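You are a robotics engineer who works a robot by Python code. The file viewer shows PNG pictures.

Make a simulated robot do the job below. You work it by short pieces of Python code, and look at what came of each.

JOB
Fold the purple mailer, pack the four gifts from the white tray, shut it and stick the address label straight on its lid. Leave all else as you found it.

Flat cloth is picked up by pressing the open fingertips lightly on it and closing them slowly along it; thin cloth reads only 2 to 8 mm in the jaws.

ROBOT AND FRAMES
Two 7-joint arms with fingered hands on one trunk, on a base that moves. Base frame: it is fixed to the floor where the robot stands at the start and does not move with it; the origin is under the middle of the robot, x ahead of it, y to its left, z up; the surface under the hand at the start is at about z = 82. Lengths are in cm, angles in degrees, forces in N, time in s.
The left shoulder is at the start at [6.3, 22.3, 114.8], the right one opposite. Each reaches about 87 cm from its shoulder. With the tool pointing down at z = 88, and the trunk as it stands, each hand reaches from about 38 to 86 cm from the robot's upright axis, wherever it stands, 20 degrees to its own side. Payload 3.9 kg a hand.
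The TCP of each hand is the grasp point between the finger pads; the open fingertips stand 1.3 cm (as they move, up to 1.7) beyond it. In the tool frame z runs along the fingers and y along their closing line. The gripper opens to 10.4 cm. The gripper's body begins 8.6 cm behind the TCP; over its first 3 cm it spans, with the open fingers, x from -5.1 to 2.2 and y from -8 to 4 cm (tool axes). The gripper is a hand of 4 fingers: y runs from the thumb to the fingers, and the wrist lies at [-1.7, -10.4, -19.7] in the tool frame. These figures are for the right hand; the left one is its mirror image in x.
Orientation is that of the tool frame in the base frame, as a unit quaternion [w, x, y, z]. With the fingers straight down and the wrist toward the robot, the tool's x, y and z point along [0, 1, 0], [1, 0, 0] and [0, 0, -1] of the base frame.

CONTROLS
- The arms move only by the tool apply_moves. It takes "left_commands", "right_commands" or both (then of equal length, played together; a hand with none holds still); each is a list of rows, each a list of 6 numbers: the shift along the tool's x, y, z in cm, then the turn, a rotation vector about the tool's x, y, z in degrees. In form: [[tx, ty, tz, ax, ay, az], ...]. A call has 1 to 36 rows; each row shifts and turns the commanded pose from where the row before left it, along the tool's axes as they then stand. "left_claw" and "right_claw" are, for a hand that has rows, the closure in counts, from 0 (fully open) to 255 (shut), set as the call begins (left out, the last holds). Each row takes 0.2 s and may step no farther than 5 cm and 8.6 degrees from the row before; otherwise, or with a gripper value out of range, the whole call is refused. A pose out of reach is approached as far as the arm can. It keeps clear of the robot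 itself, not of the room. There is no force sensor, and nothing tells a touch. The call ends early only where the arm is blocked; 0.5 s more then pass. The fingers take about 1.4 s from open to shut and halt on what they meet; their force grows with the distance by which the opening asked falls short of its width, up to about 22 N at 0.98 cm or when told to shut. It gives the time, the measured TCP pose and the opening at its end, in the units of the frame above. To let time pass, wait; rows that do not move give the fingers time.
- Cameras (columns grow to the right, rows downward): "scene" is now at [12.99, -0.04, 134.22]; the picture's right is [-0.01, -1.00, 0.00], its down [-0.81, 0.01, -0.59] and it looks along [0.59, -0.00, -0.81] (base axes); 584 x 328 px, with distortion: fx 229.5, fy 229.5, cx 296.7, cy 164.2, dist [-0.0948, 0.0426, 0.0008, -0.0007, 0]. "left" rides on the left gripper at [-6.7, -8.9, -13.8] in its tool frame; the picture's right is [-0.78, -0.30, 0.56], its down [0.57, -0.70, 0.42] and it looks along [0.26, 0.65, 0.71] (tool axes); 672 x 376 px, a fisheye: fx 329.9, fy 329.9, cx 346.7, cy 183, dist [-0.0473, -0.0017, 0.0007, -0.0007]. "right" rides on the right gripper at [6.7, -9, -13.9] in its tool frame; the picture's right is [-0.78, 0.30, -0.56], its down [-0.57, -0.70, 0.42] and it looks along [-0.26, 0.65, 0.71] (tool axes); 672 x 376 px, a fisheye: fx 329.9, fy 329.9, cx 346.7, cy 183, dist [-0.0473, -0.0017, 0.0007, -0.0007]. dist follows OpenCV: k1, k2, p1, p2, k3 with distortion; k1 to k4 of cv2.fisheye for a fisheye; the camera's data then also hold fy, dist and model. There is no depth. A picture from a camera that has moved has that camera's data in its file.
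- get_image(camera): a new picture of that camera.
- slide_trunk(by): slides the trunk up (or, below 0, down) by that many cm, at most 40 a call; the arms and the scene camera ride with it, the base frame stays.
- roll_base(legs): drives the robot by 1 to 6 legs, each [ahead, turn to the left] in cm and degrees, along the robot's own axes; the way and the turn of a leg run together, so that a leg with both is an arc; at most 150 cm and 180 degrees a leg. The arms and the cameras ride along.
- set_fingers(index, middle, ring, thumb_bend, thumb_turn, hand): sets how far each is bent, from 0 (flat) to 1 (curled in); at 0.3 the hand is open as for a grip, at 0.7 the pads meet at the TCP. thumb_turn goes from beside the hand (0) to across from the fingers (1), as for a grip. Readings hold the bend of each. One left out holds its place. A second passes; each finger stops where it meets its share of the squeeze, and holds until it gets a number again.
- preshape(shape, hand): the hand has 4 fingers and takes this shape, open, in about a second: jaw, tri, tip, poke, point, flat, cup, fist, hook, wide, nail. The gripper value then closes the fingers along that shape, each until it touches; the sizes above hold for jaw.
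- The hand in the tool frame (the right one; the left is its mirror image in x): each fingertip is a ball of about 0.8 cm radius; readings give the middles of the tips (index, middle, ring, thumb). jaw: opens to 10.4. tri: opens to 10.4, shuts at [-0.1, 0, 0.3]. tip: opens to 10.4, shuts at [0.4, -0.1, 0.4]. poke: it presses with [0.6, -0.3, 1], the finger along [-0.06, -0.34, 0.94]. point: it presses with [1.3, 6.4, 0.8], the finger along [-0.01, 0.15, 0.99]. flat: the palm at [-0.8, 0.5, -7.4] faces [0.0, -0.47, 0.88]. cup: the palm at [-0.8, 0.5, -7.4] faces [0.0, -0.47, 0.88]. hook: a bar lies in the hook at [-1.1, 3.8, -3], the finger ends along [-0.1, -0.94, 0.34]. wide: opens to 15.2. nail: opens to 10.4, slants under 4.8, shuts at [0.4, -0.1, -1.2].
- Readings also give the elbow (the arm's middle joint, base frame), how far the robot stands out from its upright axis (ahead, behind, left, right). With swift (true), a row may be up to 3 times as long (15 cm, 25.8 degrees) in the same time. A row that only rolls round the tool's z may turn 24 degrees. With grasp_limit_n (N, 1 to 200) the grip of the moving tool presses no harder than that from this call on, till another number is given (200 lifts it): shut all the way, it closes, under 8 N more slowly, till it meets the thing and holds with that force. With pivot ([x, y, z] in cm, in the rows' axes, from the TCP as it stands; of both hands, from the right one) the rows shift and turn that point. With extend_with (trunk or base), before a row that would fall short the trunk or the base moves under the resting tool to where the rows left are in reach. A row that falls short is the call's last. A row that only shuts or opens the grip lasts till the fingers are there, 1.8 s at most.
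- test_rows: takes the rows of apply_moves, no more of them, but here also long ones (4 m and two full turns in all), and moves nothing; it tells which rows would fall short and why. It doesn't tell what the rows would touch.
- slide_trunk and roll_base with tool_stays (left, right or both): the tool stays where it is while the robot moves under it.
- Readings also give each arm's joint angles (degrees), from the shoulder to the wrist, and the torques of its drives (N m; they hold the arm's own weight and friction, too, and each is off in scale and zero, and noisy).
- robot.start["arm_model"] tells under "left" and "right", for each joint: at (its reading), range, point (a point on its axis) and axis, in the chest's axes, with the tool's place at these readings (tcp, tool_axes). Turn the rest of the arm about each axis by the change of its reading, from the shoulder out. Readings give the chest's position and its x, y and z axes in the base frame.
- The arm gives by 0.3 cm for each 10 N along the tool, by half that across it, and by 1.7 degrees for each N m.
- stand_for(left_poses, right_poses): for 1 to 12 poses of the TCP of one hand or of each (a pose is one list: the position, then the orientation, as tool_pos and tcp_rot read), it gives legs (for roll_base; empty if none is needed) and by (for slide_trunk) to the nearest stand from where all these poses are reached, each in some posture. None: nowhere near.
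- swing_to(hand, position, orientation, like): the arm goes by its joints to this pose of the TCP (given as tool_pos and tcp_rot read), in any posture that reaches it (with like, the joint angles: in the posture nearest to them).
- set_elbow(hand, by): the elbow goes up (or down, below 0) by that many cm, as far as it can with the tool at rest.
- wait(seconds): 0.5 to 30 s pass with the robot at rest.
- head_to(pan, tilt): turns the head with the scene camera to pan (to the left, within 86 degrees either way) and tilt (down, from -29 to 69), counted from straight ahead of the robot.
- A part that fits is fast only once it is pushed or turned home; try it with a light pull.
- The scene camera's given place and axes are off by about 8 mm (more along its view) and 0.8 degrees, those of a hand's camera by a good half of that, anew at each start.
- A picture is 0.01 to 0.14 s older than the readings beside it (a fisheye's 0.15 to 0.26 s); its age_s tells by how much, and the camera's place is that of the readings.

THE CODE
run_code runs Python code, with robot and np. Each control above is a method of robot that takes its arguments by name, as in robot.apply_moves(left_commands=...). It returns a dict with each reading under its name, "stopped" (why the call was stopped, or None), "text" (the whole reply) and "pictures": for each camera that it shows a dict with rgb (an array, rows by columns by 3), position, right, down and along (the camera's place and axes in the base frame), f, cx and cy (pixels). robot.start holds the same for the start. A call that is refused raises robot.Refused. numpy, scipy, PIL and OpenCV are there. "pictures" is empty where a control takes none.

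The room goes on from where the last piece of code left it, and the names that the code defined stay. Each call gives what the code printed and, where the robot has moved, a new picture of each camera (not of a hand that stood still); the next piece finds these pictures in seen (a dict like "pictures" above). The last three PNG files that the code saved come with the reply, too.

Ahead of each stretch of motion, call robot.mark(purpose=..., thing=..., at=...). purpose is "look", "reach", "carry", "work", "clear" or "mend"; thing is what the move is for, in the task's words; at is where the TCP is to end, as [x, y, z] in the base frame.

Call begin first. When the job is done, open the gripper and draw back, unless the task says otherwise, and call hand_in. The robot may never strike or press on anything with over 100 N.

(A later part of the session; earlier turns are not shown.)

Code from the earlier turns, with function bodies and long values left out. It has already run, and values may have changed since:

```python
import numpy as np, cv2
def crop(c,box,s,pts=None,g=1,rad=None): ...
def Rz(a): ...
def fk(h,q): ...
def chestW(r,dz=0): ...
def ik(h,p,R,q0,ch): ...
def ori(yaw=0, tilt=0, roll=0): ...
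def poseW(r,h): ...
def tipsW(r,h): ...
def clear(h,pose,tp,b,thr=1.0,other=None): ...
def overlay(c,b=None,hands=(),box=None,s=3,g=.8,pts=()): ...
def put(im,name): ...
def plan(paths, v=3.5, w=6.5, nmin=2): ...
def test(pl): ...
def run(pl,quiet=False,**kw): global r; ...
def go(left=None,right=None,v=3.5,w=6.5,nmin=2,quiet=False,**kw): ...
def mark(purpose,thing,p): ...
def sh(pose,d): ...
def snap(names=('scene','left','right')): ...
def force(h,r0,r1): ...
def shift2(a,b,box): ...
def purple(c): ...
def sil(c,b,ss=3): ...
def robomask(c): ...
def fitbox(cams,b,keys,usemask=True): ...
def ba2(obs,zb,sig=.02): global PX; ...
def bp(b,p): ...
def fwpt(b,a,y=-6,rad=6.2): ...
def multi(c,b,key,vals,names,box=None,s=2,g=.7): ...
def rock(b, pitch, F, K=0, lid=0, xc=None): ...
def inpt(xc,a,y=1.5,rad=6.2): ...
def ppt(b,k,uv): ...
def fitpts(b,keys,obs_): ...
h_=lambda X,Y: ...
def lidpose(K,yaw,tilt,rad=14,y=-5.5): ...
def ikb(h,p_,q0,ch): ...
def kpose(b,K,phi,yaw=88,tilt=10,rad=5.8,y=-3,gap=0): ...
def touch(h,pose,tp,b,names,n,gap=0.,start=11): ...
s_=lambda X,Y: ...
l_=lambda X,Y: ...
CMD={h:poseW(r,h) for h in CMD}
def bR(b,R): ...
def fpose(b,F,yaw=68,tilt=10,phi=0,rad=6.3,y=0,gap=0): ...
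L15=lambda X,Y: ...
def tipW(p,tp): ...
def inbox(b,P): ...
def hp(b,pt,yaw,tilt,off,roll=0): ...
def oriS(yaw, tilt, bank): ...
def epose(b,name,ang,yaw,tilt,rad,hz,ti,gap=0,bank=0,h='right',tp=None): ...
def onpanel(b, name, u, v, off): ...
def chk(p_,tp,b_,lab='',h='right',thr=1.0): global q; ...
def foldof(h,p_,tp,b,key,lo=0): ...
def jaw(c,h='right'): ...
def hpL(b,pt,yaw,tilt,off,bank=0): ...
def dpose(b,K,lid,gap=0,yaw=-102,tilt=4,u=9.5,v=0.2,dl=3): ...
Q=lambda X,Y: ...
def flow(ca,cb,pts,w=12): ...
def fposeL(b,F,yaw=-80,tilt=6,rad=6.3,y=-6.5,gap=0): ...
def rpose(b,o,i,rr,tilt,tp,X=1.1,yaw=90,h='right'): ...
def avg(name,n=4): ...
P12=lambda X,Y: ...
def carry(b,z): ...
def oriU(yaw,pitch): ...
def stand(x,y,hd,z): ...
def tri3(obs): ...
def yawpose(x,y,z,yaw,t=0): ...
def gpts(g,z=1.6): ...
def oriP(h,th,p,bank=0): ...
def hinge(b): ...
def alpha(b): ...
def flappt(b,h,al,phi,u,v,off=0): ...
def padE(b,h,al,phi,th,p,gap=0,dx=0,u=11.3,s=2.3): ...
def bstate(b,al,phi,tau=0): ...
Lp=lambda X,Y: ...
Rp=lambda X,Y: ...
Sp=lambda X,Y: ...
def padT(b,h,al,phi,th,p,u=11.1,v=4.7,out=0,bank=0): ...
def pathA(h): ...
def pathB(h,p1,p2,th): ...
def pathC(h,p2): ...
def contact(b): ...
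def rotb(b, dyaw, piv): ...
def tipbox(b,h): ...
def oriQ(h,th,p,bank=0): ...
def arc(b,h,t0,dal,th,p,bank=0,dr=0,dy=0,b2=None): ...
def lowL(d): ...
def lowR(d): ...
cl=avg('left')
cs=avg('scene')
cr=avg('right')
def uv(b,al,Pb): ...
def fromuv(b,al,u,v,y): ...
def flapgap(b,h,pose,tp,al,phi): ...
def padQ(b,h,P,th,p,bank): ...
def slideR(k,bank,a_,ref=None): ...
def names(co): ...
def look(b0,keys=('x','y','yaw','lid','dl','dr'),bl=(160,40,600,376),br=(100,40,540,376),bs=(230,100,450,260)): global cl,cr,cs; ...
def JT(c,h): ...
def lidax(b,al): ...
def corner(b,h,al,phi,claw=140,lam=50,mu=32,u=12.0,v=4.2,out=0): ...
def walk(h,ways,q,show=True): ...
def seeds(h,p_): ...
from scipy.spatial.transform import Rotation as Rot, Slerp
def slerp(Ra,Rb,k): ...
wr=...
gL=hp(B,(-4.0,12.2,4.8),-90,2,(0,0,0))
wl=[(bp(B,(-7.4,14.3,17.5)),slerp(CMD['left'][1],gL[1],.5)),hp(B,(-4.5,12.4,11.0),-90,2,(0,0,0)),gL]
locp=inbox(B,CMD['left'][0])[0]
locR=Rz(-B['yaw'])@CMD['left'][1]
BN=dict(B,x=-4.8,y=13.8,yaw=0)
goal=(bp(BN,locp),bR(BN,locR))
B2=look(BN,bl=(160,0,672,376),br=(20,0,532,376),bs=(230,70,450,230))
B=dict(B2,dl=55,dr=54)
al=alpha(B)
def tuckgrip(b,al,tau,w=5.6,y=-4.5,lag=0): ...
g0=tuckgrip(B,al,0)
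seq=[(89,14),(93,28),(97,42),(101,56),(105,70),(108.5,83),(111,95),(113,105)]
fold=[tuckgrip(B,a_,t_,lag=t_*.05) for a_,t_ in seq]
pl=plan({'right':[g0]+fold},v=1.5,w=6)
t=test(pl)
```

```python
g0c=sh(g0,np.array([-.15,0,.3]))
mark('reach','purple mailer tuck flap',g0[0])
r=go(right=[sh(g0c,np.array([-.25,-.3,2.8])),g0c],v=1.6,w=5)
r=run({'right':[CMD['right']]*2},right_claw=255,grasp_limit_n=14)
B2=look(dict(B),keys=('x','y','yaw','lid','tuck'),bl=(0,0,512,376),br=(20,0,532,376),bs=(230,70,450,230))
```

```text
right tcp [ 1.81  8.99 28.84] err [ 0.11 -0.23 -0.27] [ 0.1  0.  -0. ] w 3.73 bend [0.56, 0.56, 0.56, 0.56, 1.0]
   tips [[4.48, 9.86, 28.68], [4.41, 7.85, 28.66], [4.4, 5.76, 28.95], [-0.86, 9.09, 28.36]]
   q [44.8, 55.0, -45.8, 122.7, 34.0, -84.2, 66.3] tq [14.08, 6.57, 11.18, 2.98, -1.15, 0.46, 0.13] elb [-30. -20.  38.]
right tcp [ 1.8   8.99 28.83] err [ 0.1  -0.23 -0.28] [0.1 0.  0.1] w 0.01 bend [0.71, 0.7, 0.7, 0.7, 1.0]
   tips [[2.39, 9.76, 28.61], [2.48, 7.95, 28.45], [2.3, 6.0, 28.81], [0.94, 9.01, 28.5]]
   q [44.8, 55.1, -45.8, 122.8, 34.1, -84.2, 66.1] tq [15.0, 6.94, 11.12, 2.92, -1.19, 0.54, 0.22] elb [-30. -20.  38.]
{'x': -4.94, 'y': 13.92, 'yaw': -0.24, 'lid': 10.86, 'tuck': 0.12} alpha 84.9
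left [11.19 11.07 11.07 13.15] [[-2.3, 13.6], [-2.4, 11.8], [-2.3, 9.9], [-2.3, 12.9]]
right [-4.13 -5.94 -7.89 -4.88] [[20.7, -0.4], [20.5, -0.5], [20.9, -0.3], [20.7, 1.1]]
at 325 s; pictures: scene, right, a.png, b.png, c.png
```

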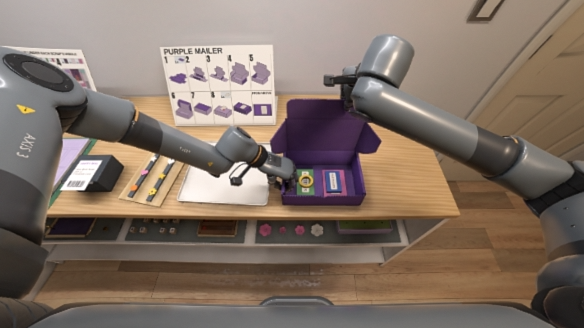

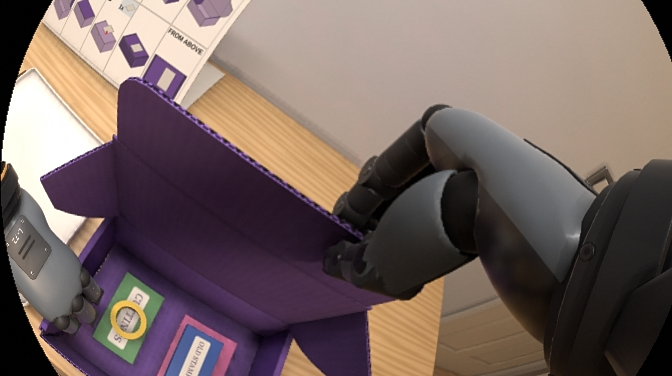

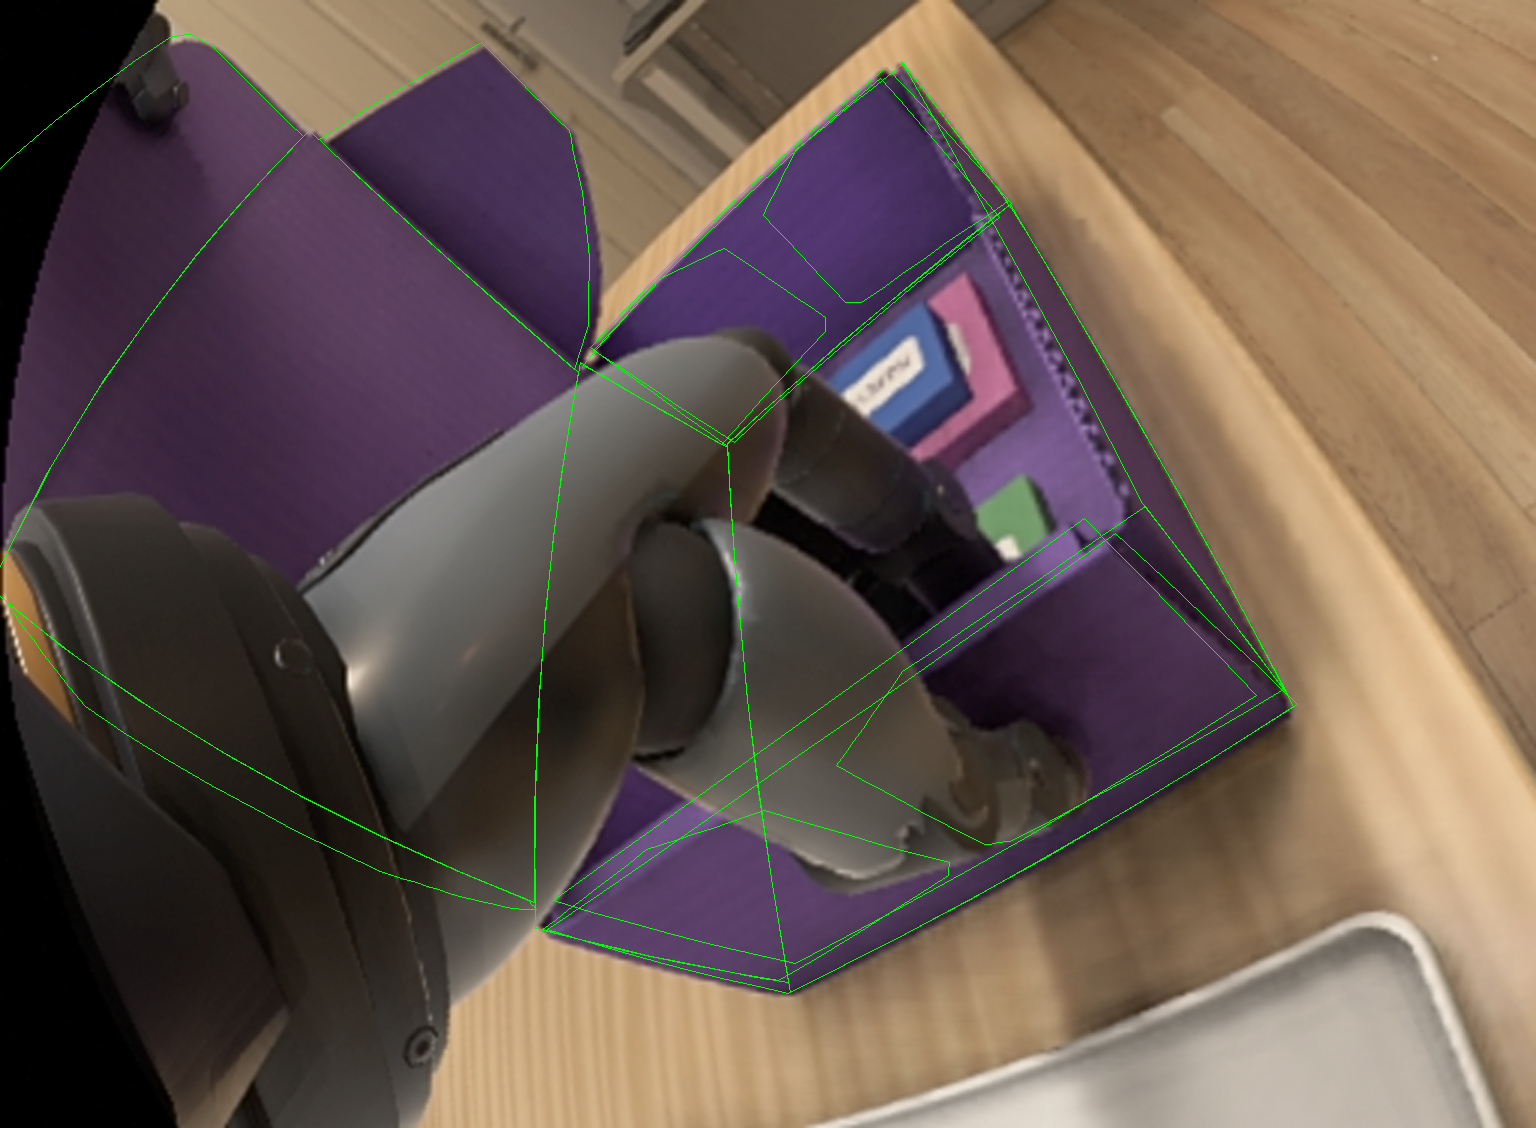

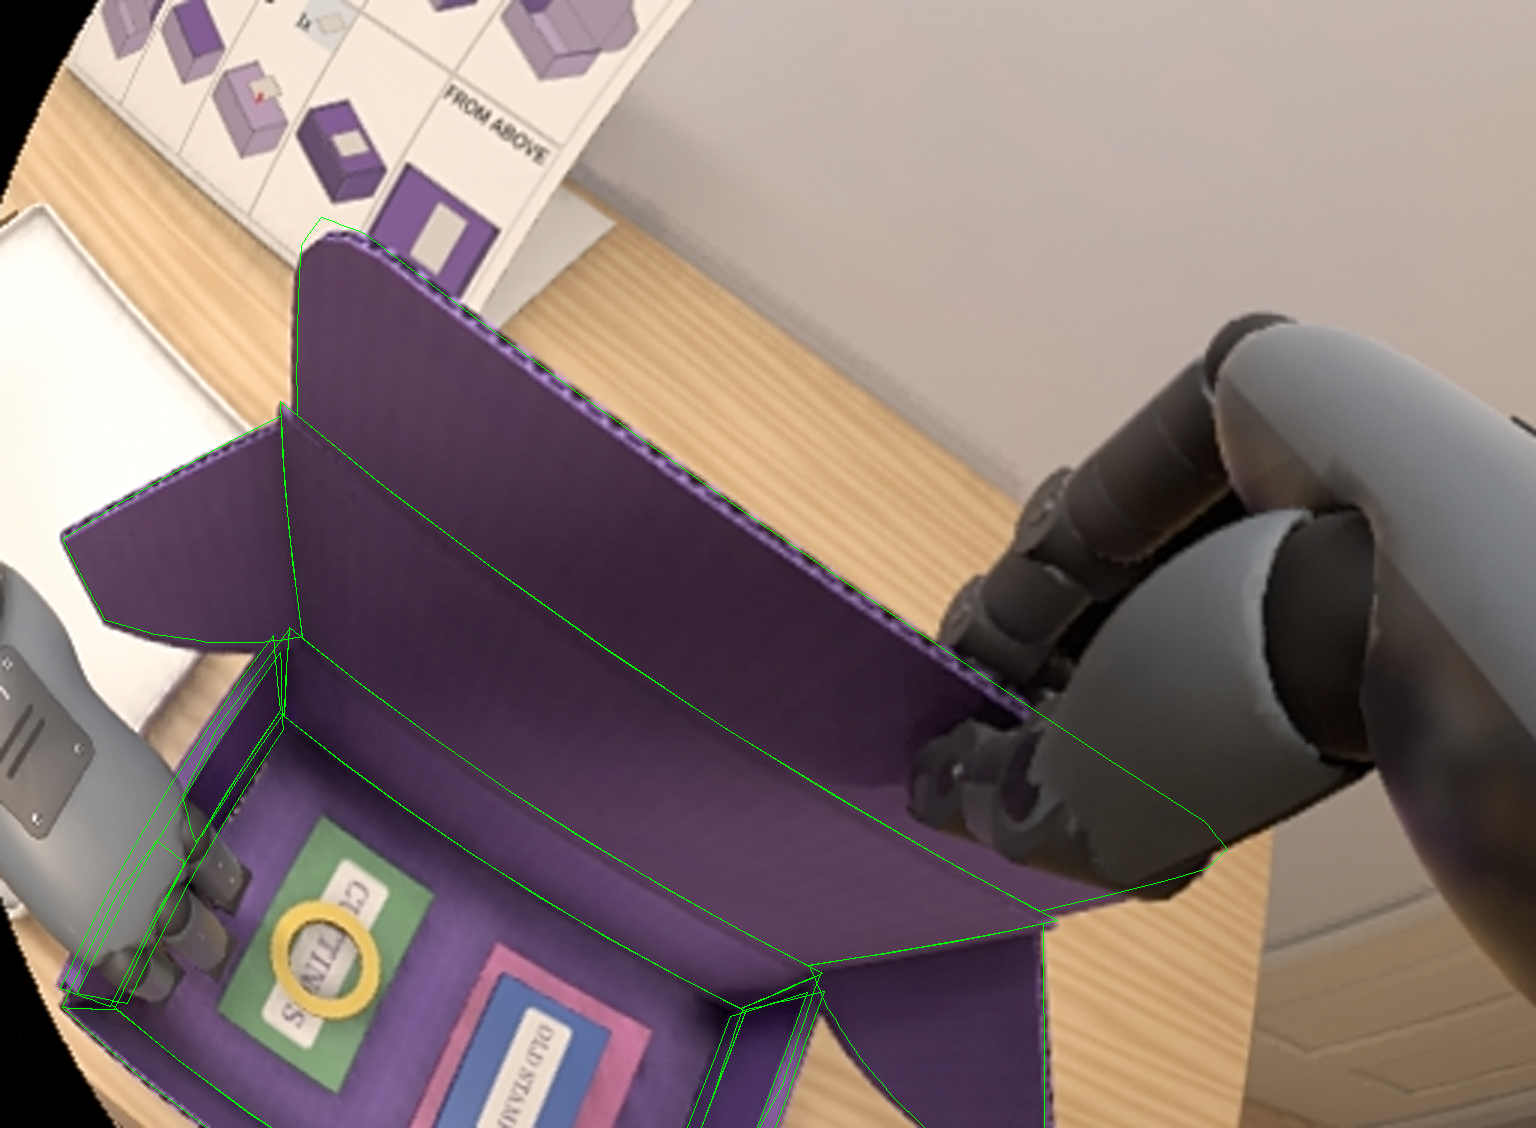

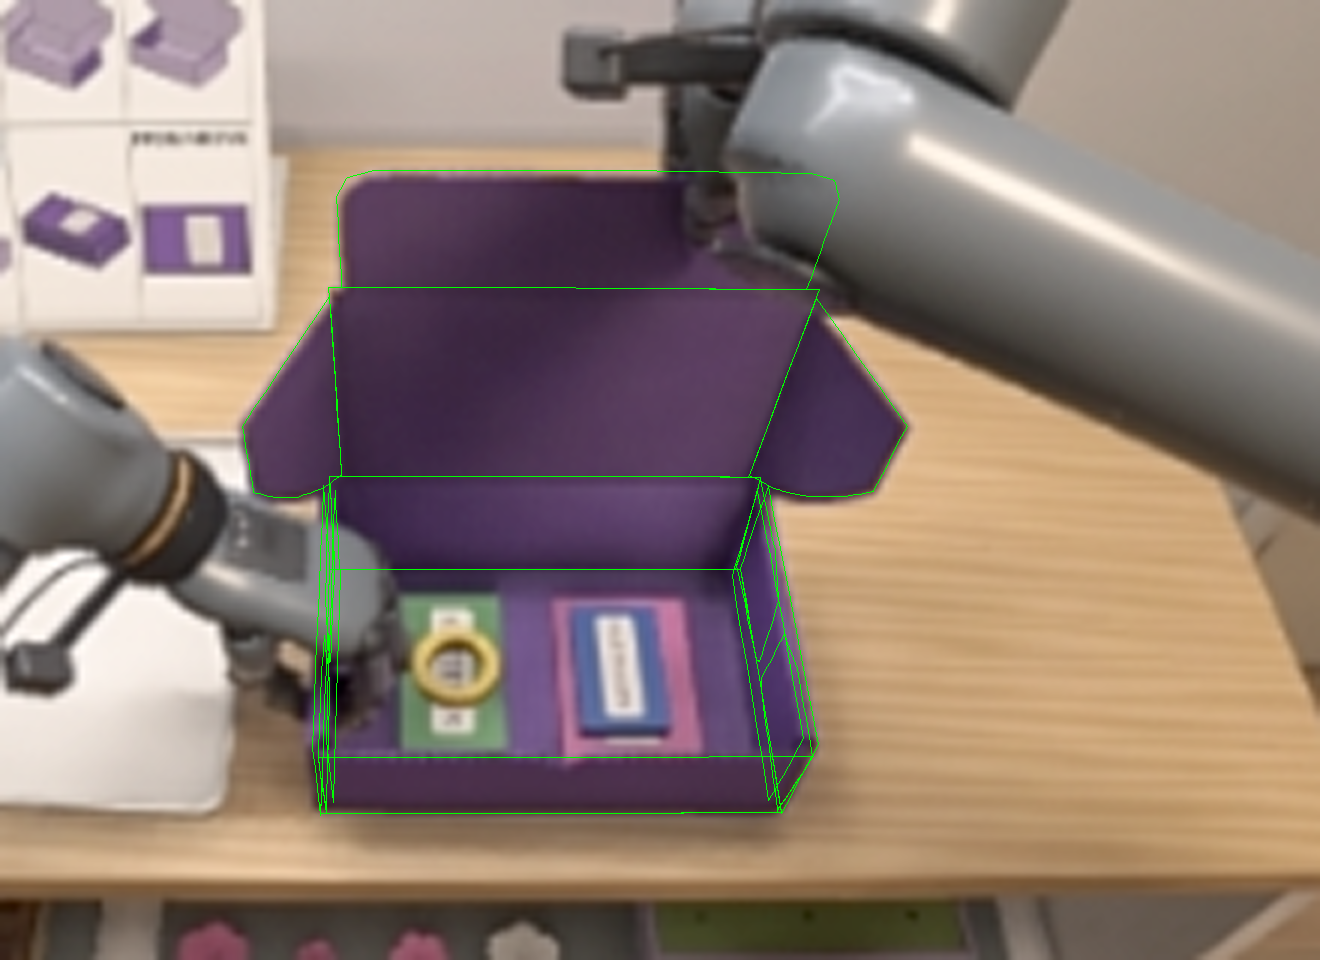

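```python
mark('work','purple mailer tuck flap',fold[-1][0])
offs=np.array([0,0,.15])
r=go(right=[sh(p_,offs) for p_ in fold[:4]],v=1.3,w=5.5)
B2=look(dict(B,lid=180-B['K']-101,tuck=54),keys=('x','y','yaw','lid','tuck'),bl=(0,0,512,376),br=(20,0,532,376),bs=(230,70,450,230))
```

```text
right tcp [ 2.41  9.18 28.08] err [-0.16 -0.03  0.97] [-0.3 -0.7 -0.1] w 0.1 bend [0.69, 0.68, 0.67, 0.72, 1.0]
   tips [[3.51, 9.97, 28.42], [3.42, 8.06, 28.27], [3.31, 6.23, 28.71], [2.12, 9.03, 27.66]]
   q [27.3, 56.0, -55.2, 122.8, -27.5, -65.0, 88.7] tq [1.03, 5.53, -0.29, -1.05, 2.55, -0.03, 0.03] elb [-36. -21.  33.]
{'x': -4.93, 'y': 13.89, 'yaw': 0.22, 'lid': 4.73, 'tuck': 18.32} alpha 91.0
left [11.27 11.14 11.13 13.15] [[-3.6, 13.4], [-3.5, 11.6], [-3.2, 9.6], [-3.5, 12.6]]
right [-3.95 -5.86 -7.7  -4.88] [[20.4, 0.7], [20.3, 0.8], [20.7, 0.9], [19.6, 2.1]]
at 327 s; pictures: scene, right, a.png, b.png, c.png
```

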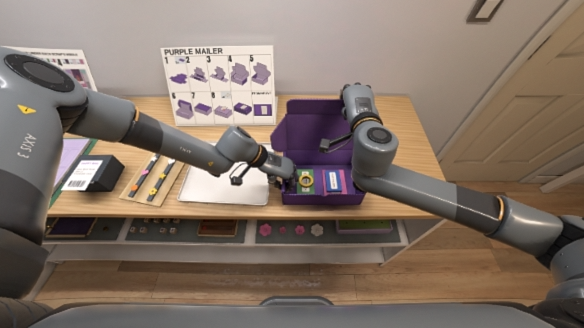

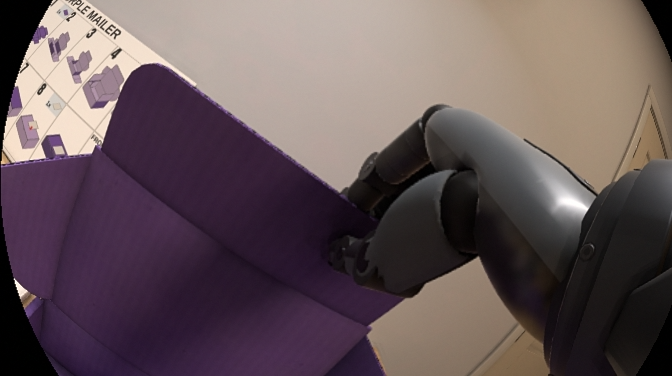

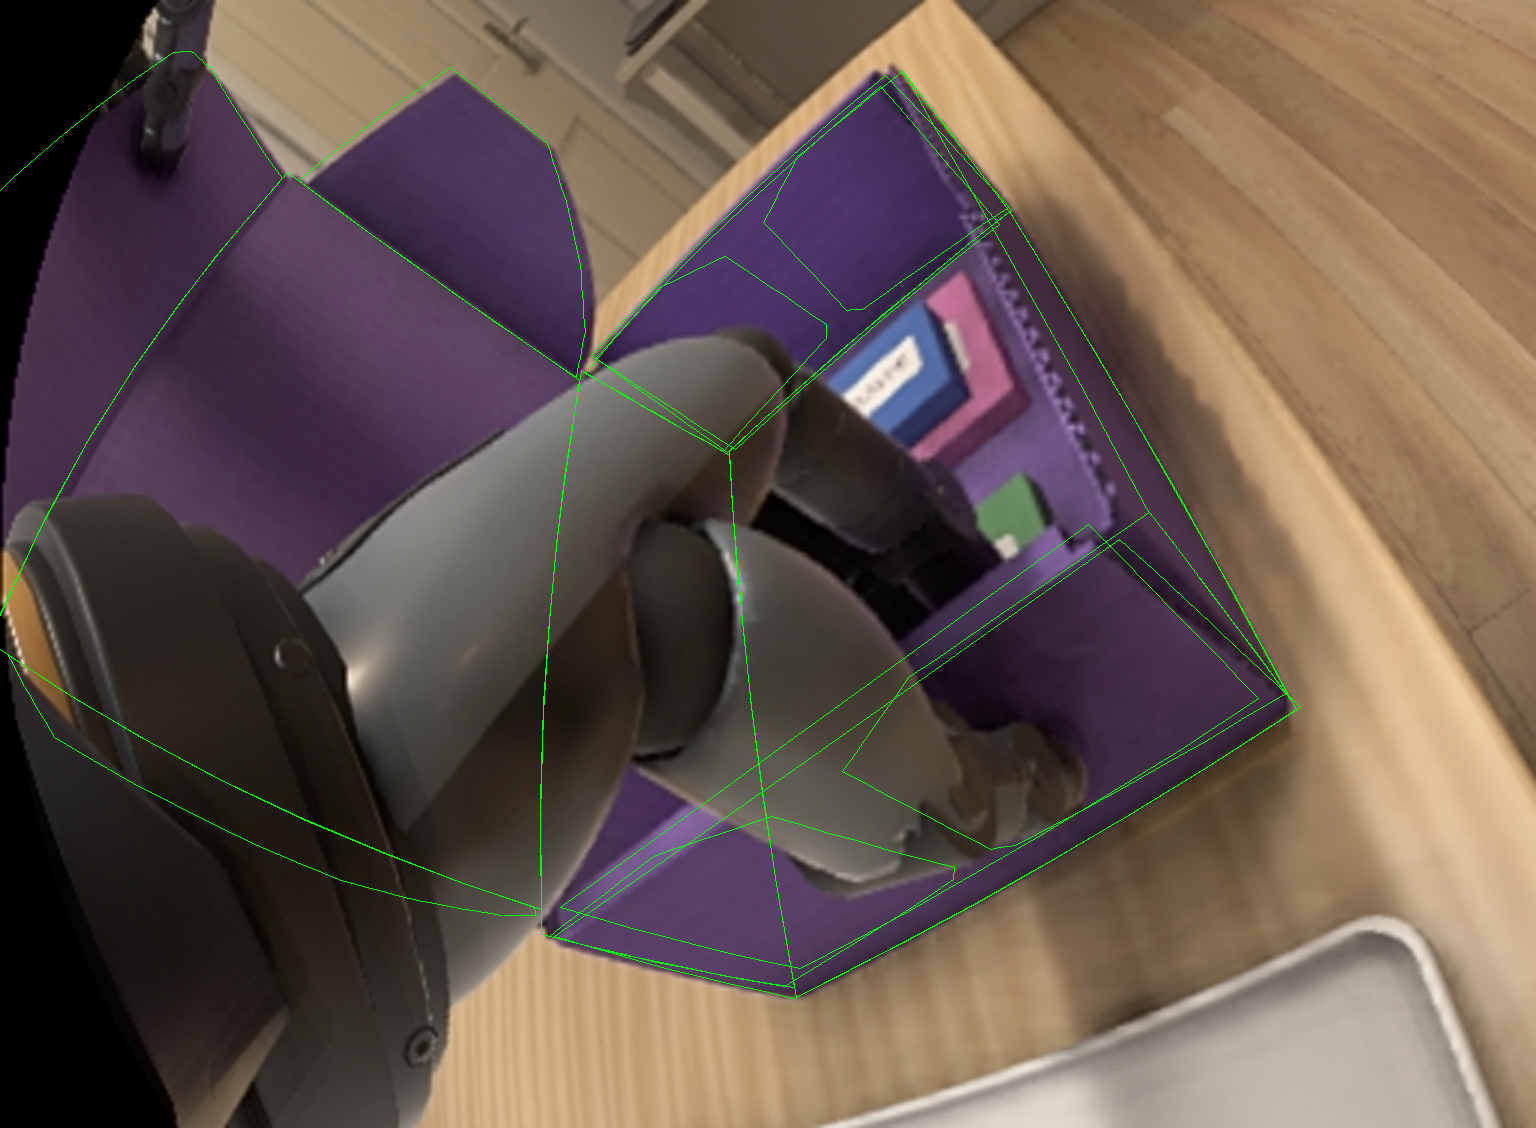

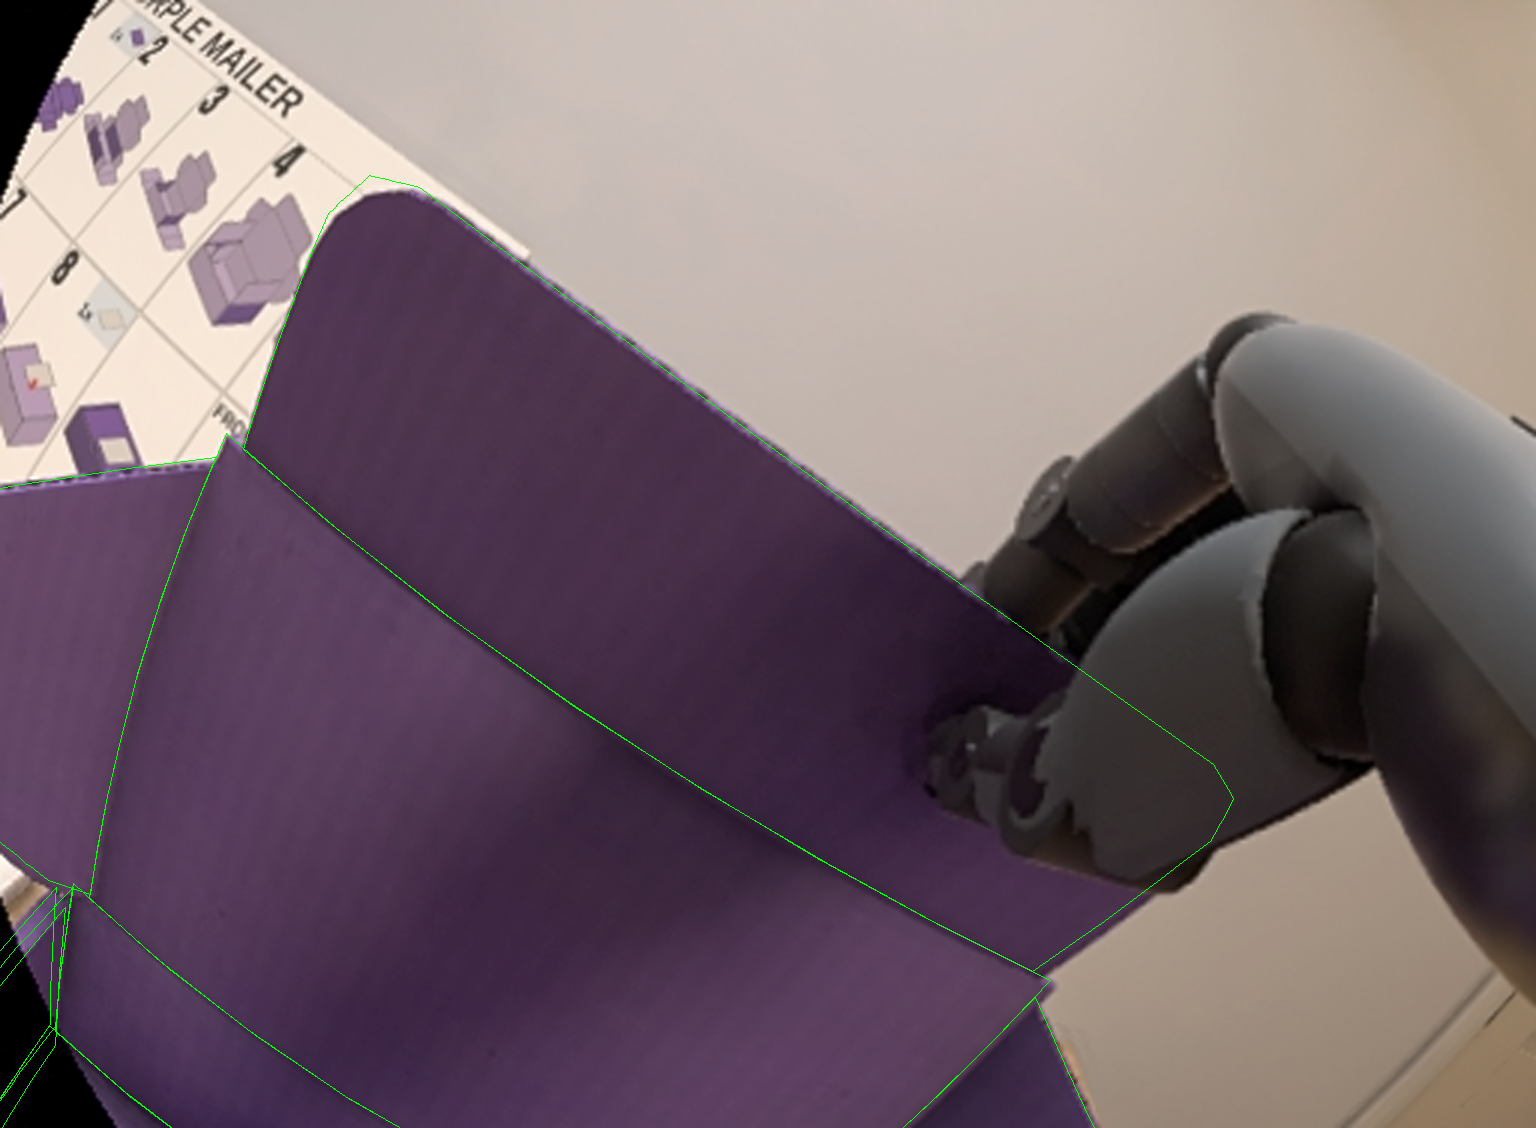

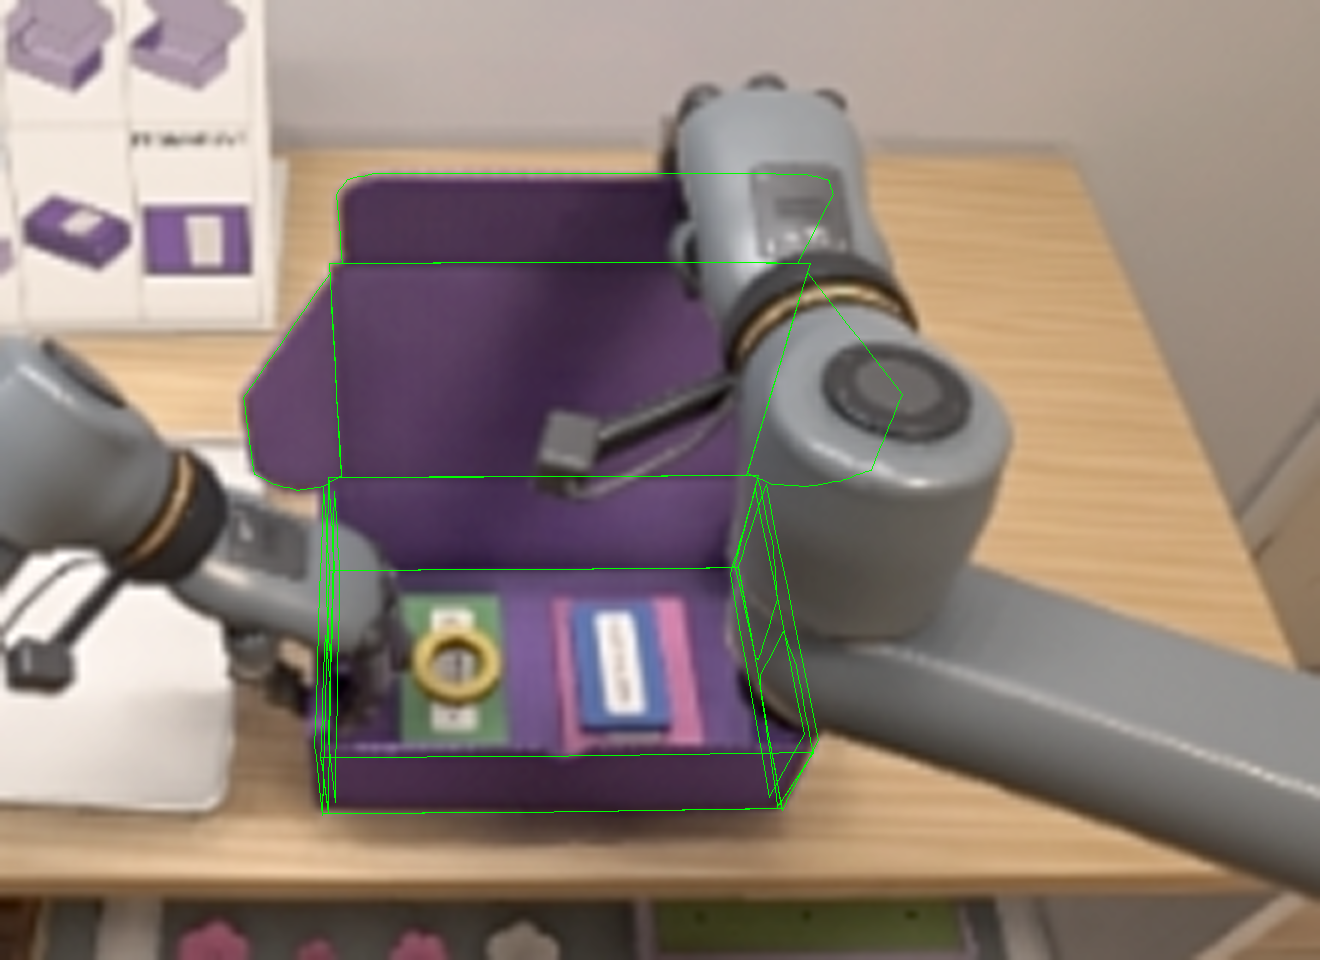

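```python
r1=r
print(r['text'])
def fabs(h,rr):
    q=rr[h+'_joint angles'];p,R,pts,ax=fk(h,q);cR=chestW(rr)[1]
    return np.array([np.r_[cR@np.cross(ax[i],(p-pts[i])/100),cR@ax[i]] for i in range(7)])
print(np.round(fabs('right',r),3));print(np.round(fabs('left',r),3))
print(np.round(poseW(r,'left')[0]-CMD['left'][0],2),np.round(Rot.from_matrix(poseW(r,'left')[1]@CMD['left'][1].T).as_rotvec(degrees=True),2))
print(fitbox([cs,cl,cr],B2,['x','y','yaw','lid','tuck','K','F']))
put(crop(cl,(130,90,230,330),4,g=.6),'a.png')
put(crop(cl,(260,0,480,280),4,g=.6),'b.png')
```

```text
clock: 327.0
left_tool_pos: [47.75, -10.49, 87.04]
left_tcp_rot: [0.02, 0.996, -0.088, 0.0]
left_gripper_width: 0.65
left_shape: jaw
left_bend: [0.69, 0.68, 0.67, 0.68, 1.0]
left_fingertips: [[-0.76, 0.94, 0.45], [1.04, 1.08, 0.32], [2.98, 1.09, 0.1], [-0.01, -0.93, 0.23]]
left_joint angles: [86.2, 46.0, -130.2, 95.3, 12.9, 16.6, 56.6]
left_joint torques: [16.55, 6.17, 5.35, 0.47, -0.1, 0.72, 0.18]
left_elbow: [40.81, 21.5, 131.61]
right_tool_pos: [55.83, -29.14, 110.13]
right_tcp_rot: [0.284, 0.719, 0.591, 0.23]
right_gripper_width: 0.1
right_shape: jaw
right_bend: [0.69, 0.68, 0.67, 0.72, 1.0]
right_fingertips: [[0.81, 1.03, 0.49], [-1.1, 0.88, 0.56], [-2.94, 1.12, 0.2], [-0.15, -0.5, 0.11]]
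right_joint angles: [27.3, 56.0, -55.2, 122.8, -27.5, -65.0, 88.7]
right_joint torques: [1.03, 5.53, -0.29, -1.05, 2.55, -0.03, 0.03]
right_elbow: [12.21, -52.32, 115.01]
right joints allow a turn about the tool's z of: [110.0, -110.0]
trunk travel left (down, up): [-75.0, 19.0]
robot x, y, heading: [-0.19, -5.69, -10.4]
stands out: [61.6, 23.8, 42.0, 50.9]
chest position: [-0.43, -5.42, 129.69]
chest axes: [[0.9832, -0.1824, 0.0022], [0.1824, 0.9832, -0.0003], [-0.0021, 0.0007, 1.0]]
head pan, tilt: [0.1, 54.0]
[[ 0.181  0.154  0.501 -0.006 -0.955  0.296]
 [ 0.065 -0.403 -0.012 -0.888 -0.131 -0.44 ]
 [ 0.202 -0.175  0.447  0.354 -0.805 -0.475]
 [-0.233  0.339  0.259  0.563 -0.222  0.796]
 [-0.01  -0.007 -0.194  0.436  0.898 -0.057]
 [-0.011  0.22   0.007  0.175 -0.022  0.984]
 [ 0.004  0.035  0.016  0.984 -0.019 -0.175]]
[[ 0.373 -0.123  0.393 -0.005 -0.955 -0.295]
 [ 0.304  0.4    0.104  0.062 -0.295  0.953]
 [ 0.194 -0.425  0.343 -0.877 -0.473 -0.089]
 [-0.504 -0.227  0.012 -0.356  0.761 -0.542]
 [ 0.05  -0.024  0.028 -0.242  0.486  0.84 ]
 [-0.184 -0.097  0.072 -0.548  0.646 -0.531]
 [-0.035 -0.013  0.011 -0.003  0.634  0.774]]
[-0.05  0.01  0.19] [-0.28 -0.2   0.01]
{'x': -4.88, 'y': 13.88, 'yaw': 0.36, 'F': 86.32, 'K': 84.26, 'lid': 4.73, 'ol': 90, 'eKr': 90, 'eKl': 90, 'eFr': 90, 'eFl': 90, 'ir': 180, 'or': 90, 'dl': 55, 'il': 180, 'dr': 54, 'tuck': 18.11}
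at 327 s; pictures: a.png, b.png
```

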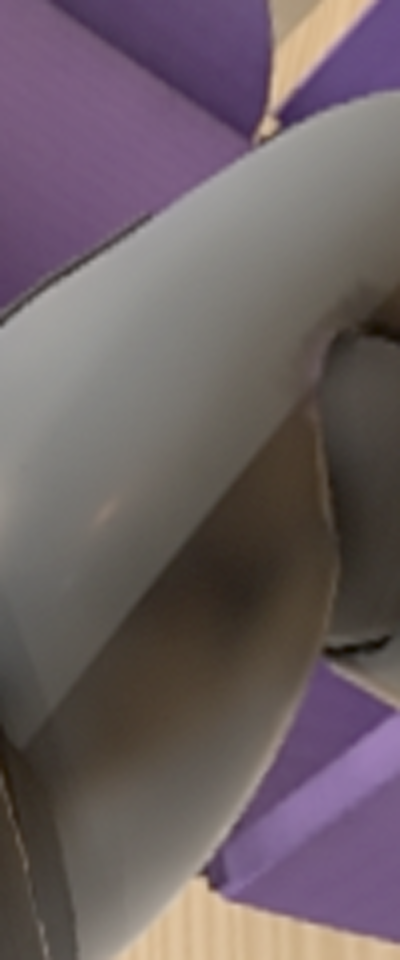

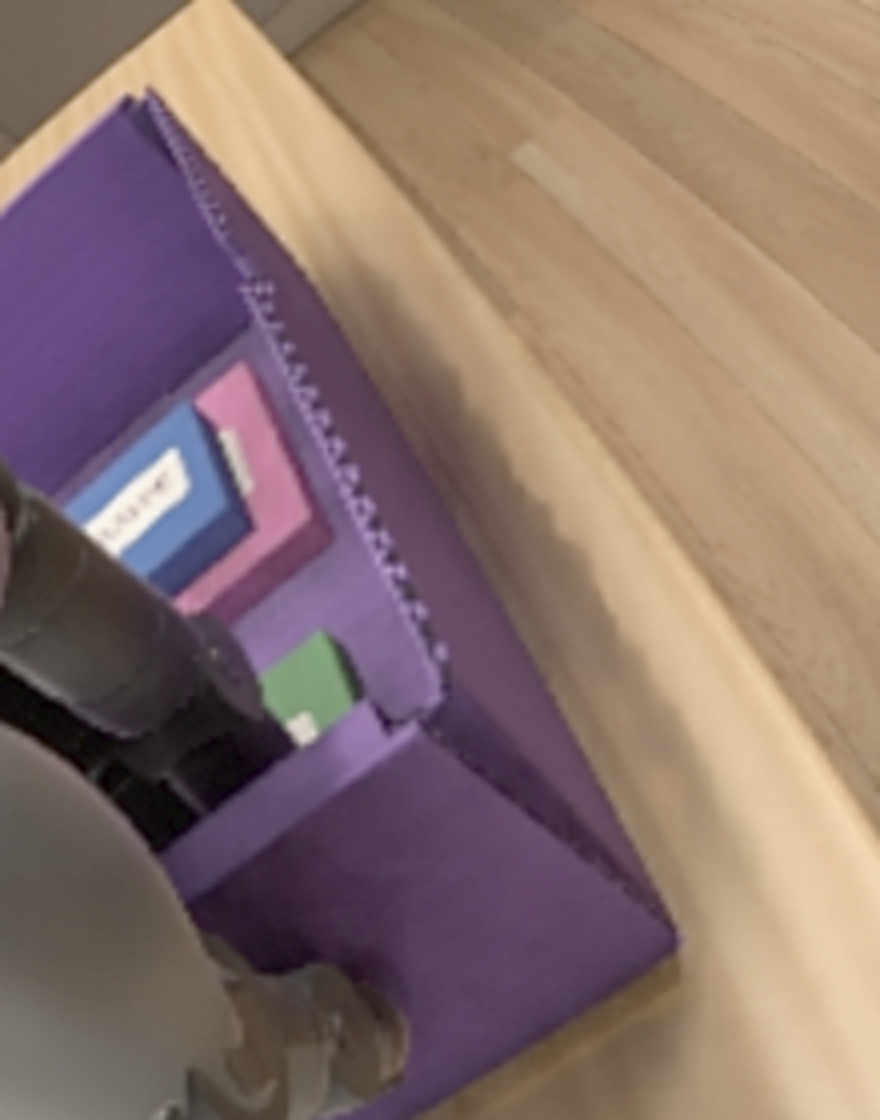

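```python
import inspect
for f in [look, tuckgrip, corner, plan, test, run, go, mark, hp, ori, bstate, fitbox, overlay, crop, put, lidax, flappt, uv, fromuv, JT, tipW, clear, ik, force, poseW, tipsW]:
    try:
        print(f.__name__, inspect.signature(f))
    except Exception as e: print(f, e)
print(B); print(B2)
for h in ('left','right'):
    print(h, poseW(r,h)[0].round(2), CMD[h][0].round(2))
cl=snap('left'); cs=snap('scene'); cr=snap('right')
put(crop(cs,(150,60,450,328),3),'a.png'); put(crop(cl,(0,0,672,376),1.6),'b.png'); put(crop(cr,(0,0,672,376),1.6),'c.png')
```

```text
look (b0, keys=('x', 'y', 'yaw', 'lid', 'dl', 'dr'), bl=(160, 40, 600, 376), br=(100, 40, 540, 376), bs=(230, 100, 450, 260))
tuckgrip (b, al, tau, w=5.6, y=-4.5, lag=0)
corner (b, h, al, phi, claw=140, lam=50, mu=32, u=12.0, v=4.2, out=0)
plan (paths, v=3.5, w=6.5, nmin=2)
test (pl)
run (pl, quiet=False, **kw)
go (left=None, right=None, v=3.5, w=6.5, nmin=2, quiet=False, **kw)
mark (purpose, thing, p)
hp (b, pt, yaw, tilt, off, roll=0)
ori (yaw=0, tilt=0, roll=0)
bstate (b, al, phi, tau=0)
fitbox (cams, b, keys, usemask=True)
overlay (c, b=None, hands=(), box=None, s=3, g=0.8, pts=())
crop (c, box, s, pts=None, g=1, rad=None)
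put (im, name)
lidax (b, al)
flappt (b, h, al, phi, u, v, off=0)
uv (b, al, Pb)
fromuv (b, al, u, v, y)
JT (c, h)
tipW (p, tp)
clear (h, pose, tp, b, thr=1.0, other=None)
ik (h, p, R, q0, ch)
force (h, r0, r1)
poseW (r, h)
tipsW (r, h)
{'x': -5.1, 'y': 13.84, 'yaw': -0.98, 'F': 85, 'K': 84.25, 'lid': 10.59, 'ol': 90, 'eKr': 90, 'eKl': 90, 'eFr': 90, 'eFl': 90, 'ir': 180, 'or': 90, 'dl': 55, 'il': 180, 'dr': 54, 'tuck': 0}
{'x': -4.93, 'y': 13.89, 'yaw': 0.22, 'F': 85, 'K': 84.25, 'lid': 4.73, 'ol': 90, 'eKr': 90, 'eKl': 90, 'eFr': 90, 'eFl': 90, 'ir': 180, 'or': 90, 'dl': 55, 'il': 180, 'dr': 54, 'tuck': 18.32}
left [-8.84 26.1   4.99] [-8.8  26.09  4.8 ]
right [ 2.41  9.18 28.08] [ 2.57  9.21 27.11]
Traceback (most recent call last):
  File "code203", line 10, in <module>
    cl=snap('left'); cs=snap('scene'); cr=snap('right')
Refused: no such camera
at 327 s; pictures: none, as the robot has not moved
```

```python
cl=avg('left'); cs=avg('scene'); cr=avg('right')
put(overlay(cs,B2,box=(200,50,450,290),s=4),'a.png'); put(crop(cl,(0,0,672,376),1.6),'b.png'); put(crop(cr,(0,0,672,376),1.6),'c.png')
```

```text
at 327 s; pictures: a.png, b.png, c.png
```

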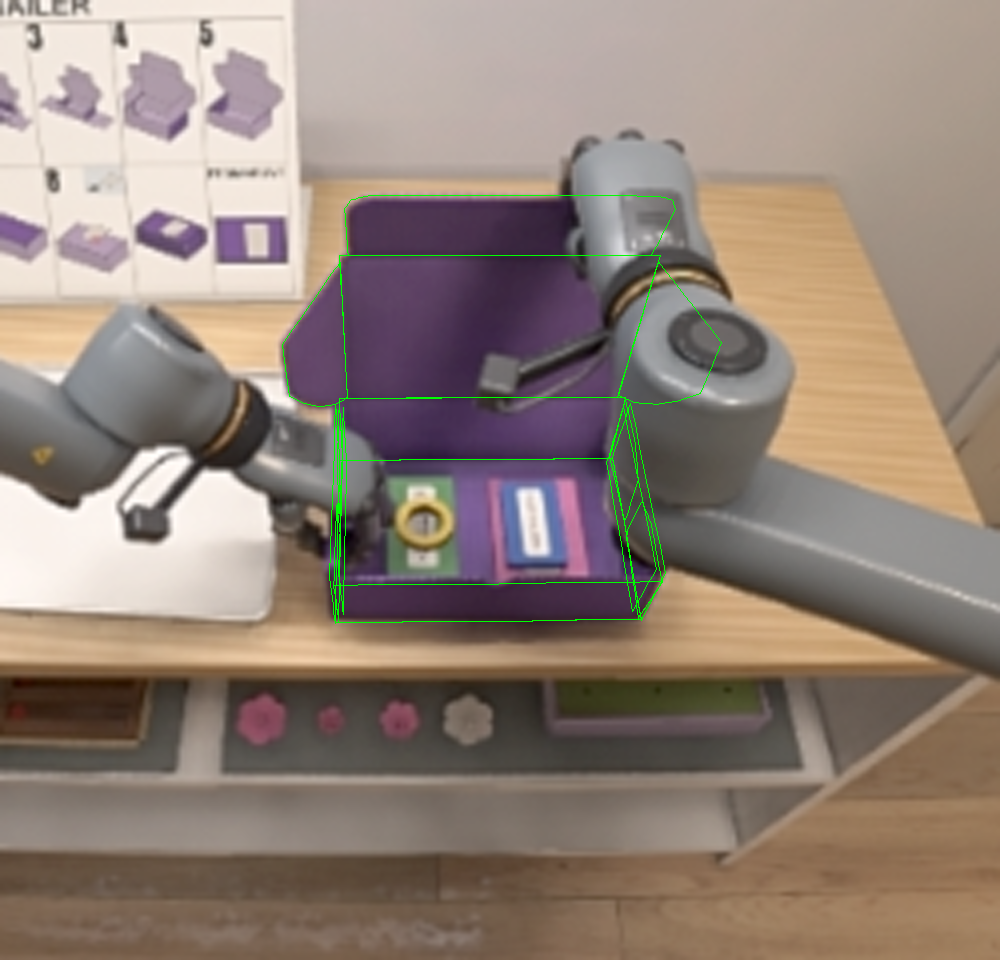

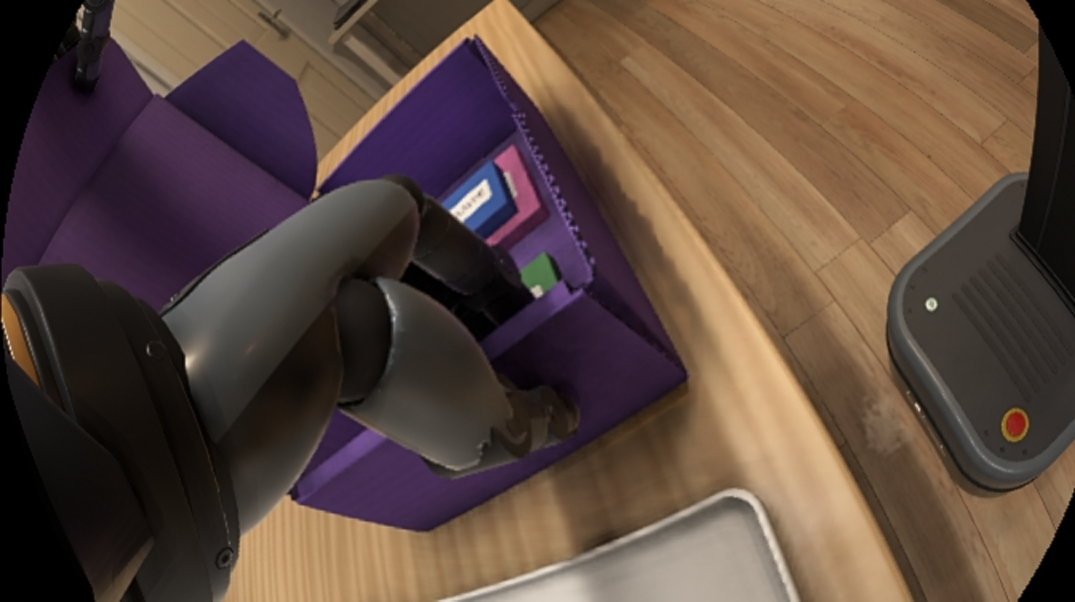

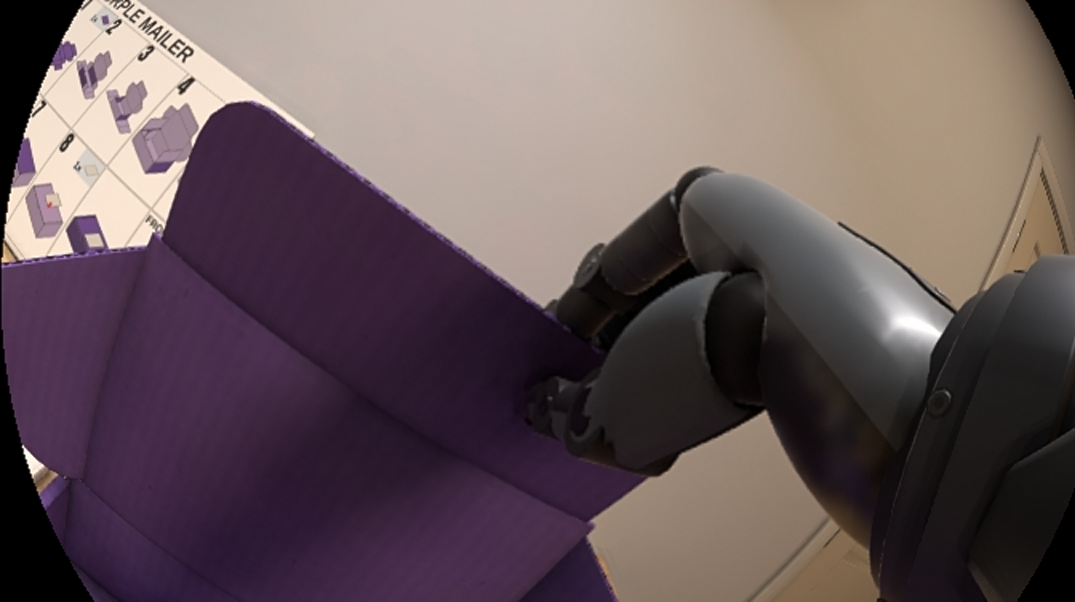

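```python
from scipy.spatial.transform import Rotation as Ro
B=dict(B2)
def tiltof(R): 
    z=R[:,2]; return np.degrees(np.arctan2(z[0],-z[2]))
print(type(CMD['right'][1]))
for al,tau,w,lag in [(101,56,5.6,0),(97,47,5.0,0),(97,47,5.0,10),(99,70,5,0),(102,85,5,0),(104,100,5,0),(105,112,5,10)]:
    p,R=tuckgrip(B,al,tau,w=w,y=-4.7,lag=lag)
    Rm=R if isinstance(R,np.ndarray) else R.as_matrix()
    print(al,tau,w,lag,p.round(2),round(tiltof(Rm),1))
p,R=poseW(r,'right'); Rm=R if isinstance(R,np.ndarray) else R.as_matrix(); print(tiltof(Rm), Rm.round(2))
p,R=CMD['right']; Rm=R if isinstance(R,np.ndarray) else R.as_matrix(); print(tiltof(Rm))
print(tipsW(r,'right').round(2))
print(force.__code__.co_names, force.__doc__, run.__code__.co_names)
```

```text
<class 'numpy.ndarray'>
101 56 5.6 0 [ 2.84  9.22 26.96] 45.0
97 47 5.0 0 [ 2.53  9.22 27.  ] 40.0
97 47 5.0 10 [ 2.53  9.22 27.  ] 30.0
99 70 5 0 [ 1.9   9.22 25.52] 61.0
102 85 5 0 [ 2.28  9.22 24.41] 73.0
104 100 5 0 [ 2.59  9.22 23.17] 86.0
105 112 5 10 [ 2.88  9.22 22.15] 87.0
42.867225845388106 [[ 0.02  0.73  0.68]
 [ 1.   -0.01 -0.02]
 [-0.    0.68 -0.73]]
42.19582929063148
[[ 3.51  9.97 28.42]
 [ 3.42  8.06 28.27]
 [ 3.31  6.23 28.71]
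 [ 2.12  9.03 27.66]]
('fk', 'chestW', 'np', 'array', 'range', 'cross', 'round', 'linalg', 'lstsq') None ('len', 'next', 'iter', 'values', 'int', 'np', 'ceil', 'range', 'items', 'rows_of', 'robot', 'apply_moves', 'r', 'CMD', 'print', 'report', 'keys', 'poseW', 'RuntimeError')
at 327 s; pictures: none, as the robot has not moved
```

```python
seq=[(97.5,55,-5),(99,70,-3)]
ps=[tuckgrip(B,al,tau,w=5.0,y=-4.7,lag=lag) for al,tau,lag in seq]
pl=plan({'right':ps},v=1.0,w=5.5)
t=test(pl)
print(t if 'every row is in reach' not in t else 'ok')
if 'every row is in reach' in t:
    mark('work','tuck flap of the purple mailer',ps[-1][0])
    r0=r
    run(pl,right_claw=255,grasp_limit_n=22)
    for h in ('left','right'):
        print(h,poseW(r,h)[0].round(2),CMD[h][0].round(2),r[h+'_joint torques'],r[h+'_gripper_width'],r[h+'_bend'])
    B2=look(B,keys=('x','y','yaw','lid','tuck'),bl=(0,0,672,376),br=(0,0,672,376),bs=(200,50,450,290))
```

```text
5 rows: every row is in reach
right fingertips at the last pose, as now bent (base frame): [[56.3, -28.5, 108.0], [56.1, -30.4, 107.8], [55.5, -32.2, 108.2], [55.3, -29.2, 106.9]]
ok
right tcp [ 1.86  9.13 25.77] err [-0.04 -0.08  0.25] [-0.1 -0.7  0.2] w 0.0 bend [0.69, 0.68, 0.68, 0.71, 1.0]
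   tips [[2.55, 9.97, 26.37], [2.74, 7.96, 26.29], [2.36, 6.13, 26.63], [1.76, 9.07, 25.37]]
   q [20.9, 53.1, -58.8, 109.2, -67.2, -61.6, 114.8] tq [6.22, 5.87, 5.19, 2.21, 1.01, 0.25, 0.16] elb [-39. -21.  30.]
left [-8.85 26.08  4.95] [-8.8  26.09  4.8 ] [16.44, 6.64, 5.23, -1.02, -0.02, 0.33, 0.1] 0.64 [0.69, 0.69, 0.68, 0.68, 1.0]
right [ 1.86  9.13 25.77] [ 1.9   9.22 25.52] [6.22, 5.87, 5.19, 2.21, 1.01, 0.25, 0.16] 0.0 [0.69, 0.68, 0.68, 0.71, 1.0]
{'x': -4.72, 'y': 13.86, 'yaw': 0.29, 'lid': -1.75, 'tuck': 155.09} alpha 97.5
left [11.18 11.15 11.14 13.23] [[-5.0, 13.1], [-4.8, 11.3], [-4.3, 9.4], [-5.0, 12.3]]
right [-3.93 -5.94 -7.77 -4.82] [[18.0, 3.9], [18.0, 3.7], [18.3, 4.2], [16.9, 4.6]]
at 328 s; pictures: scene, right, c.png
```

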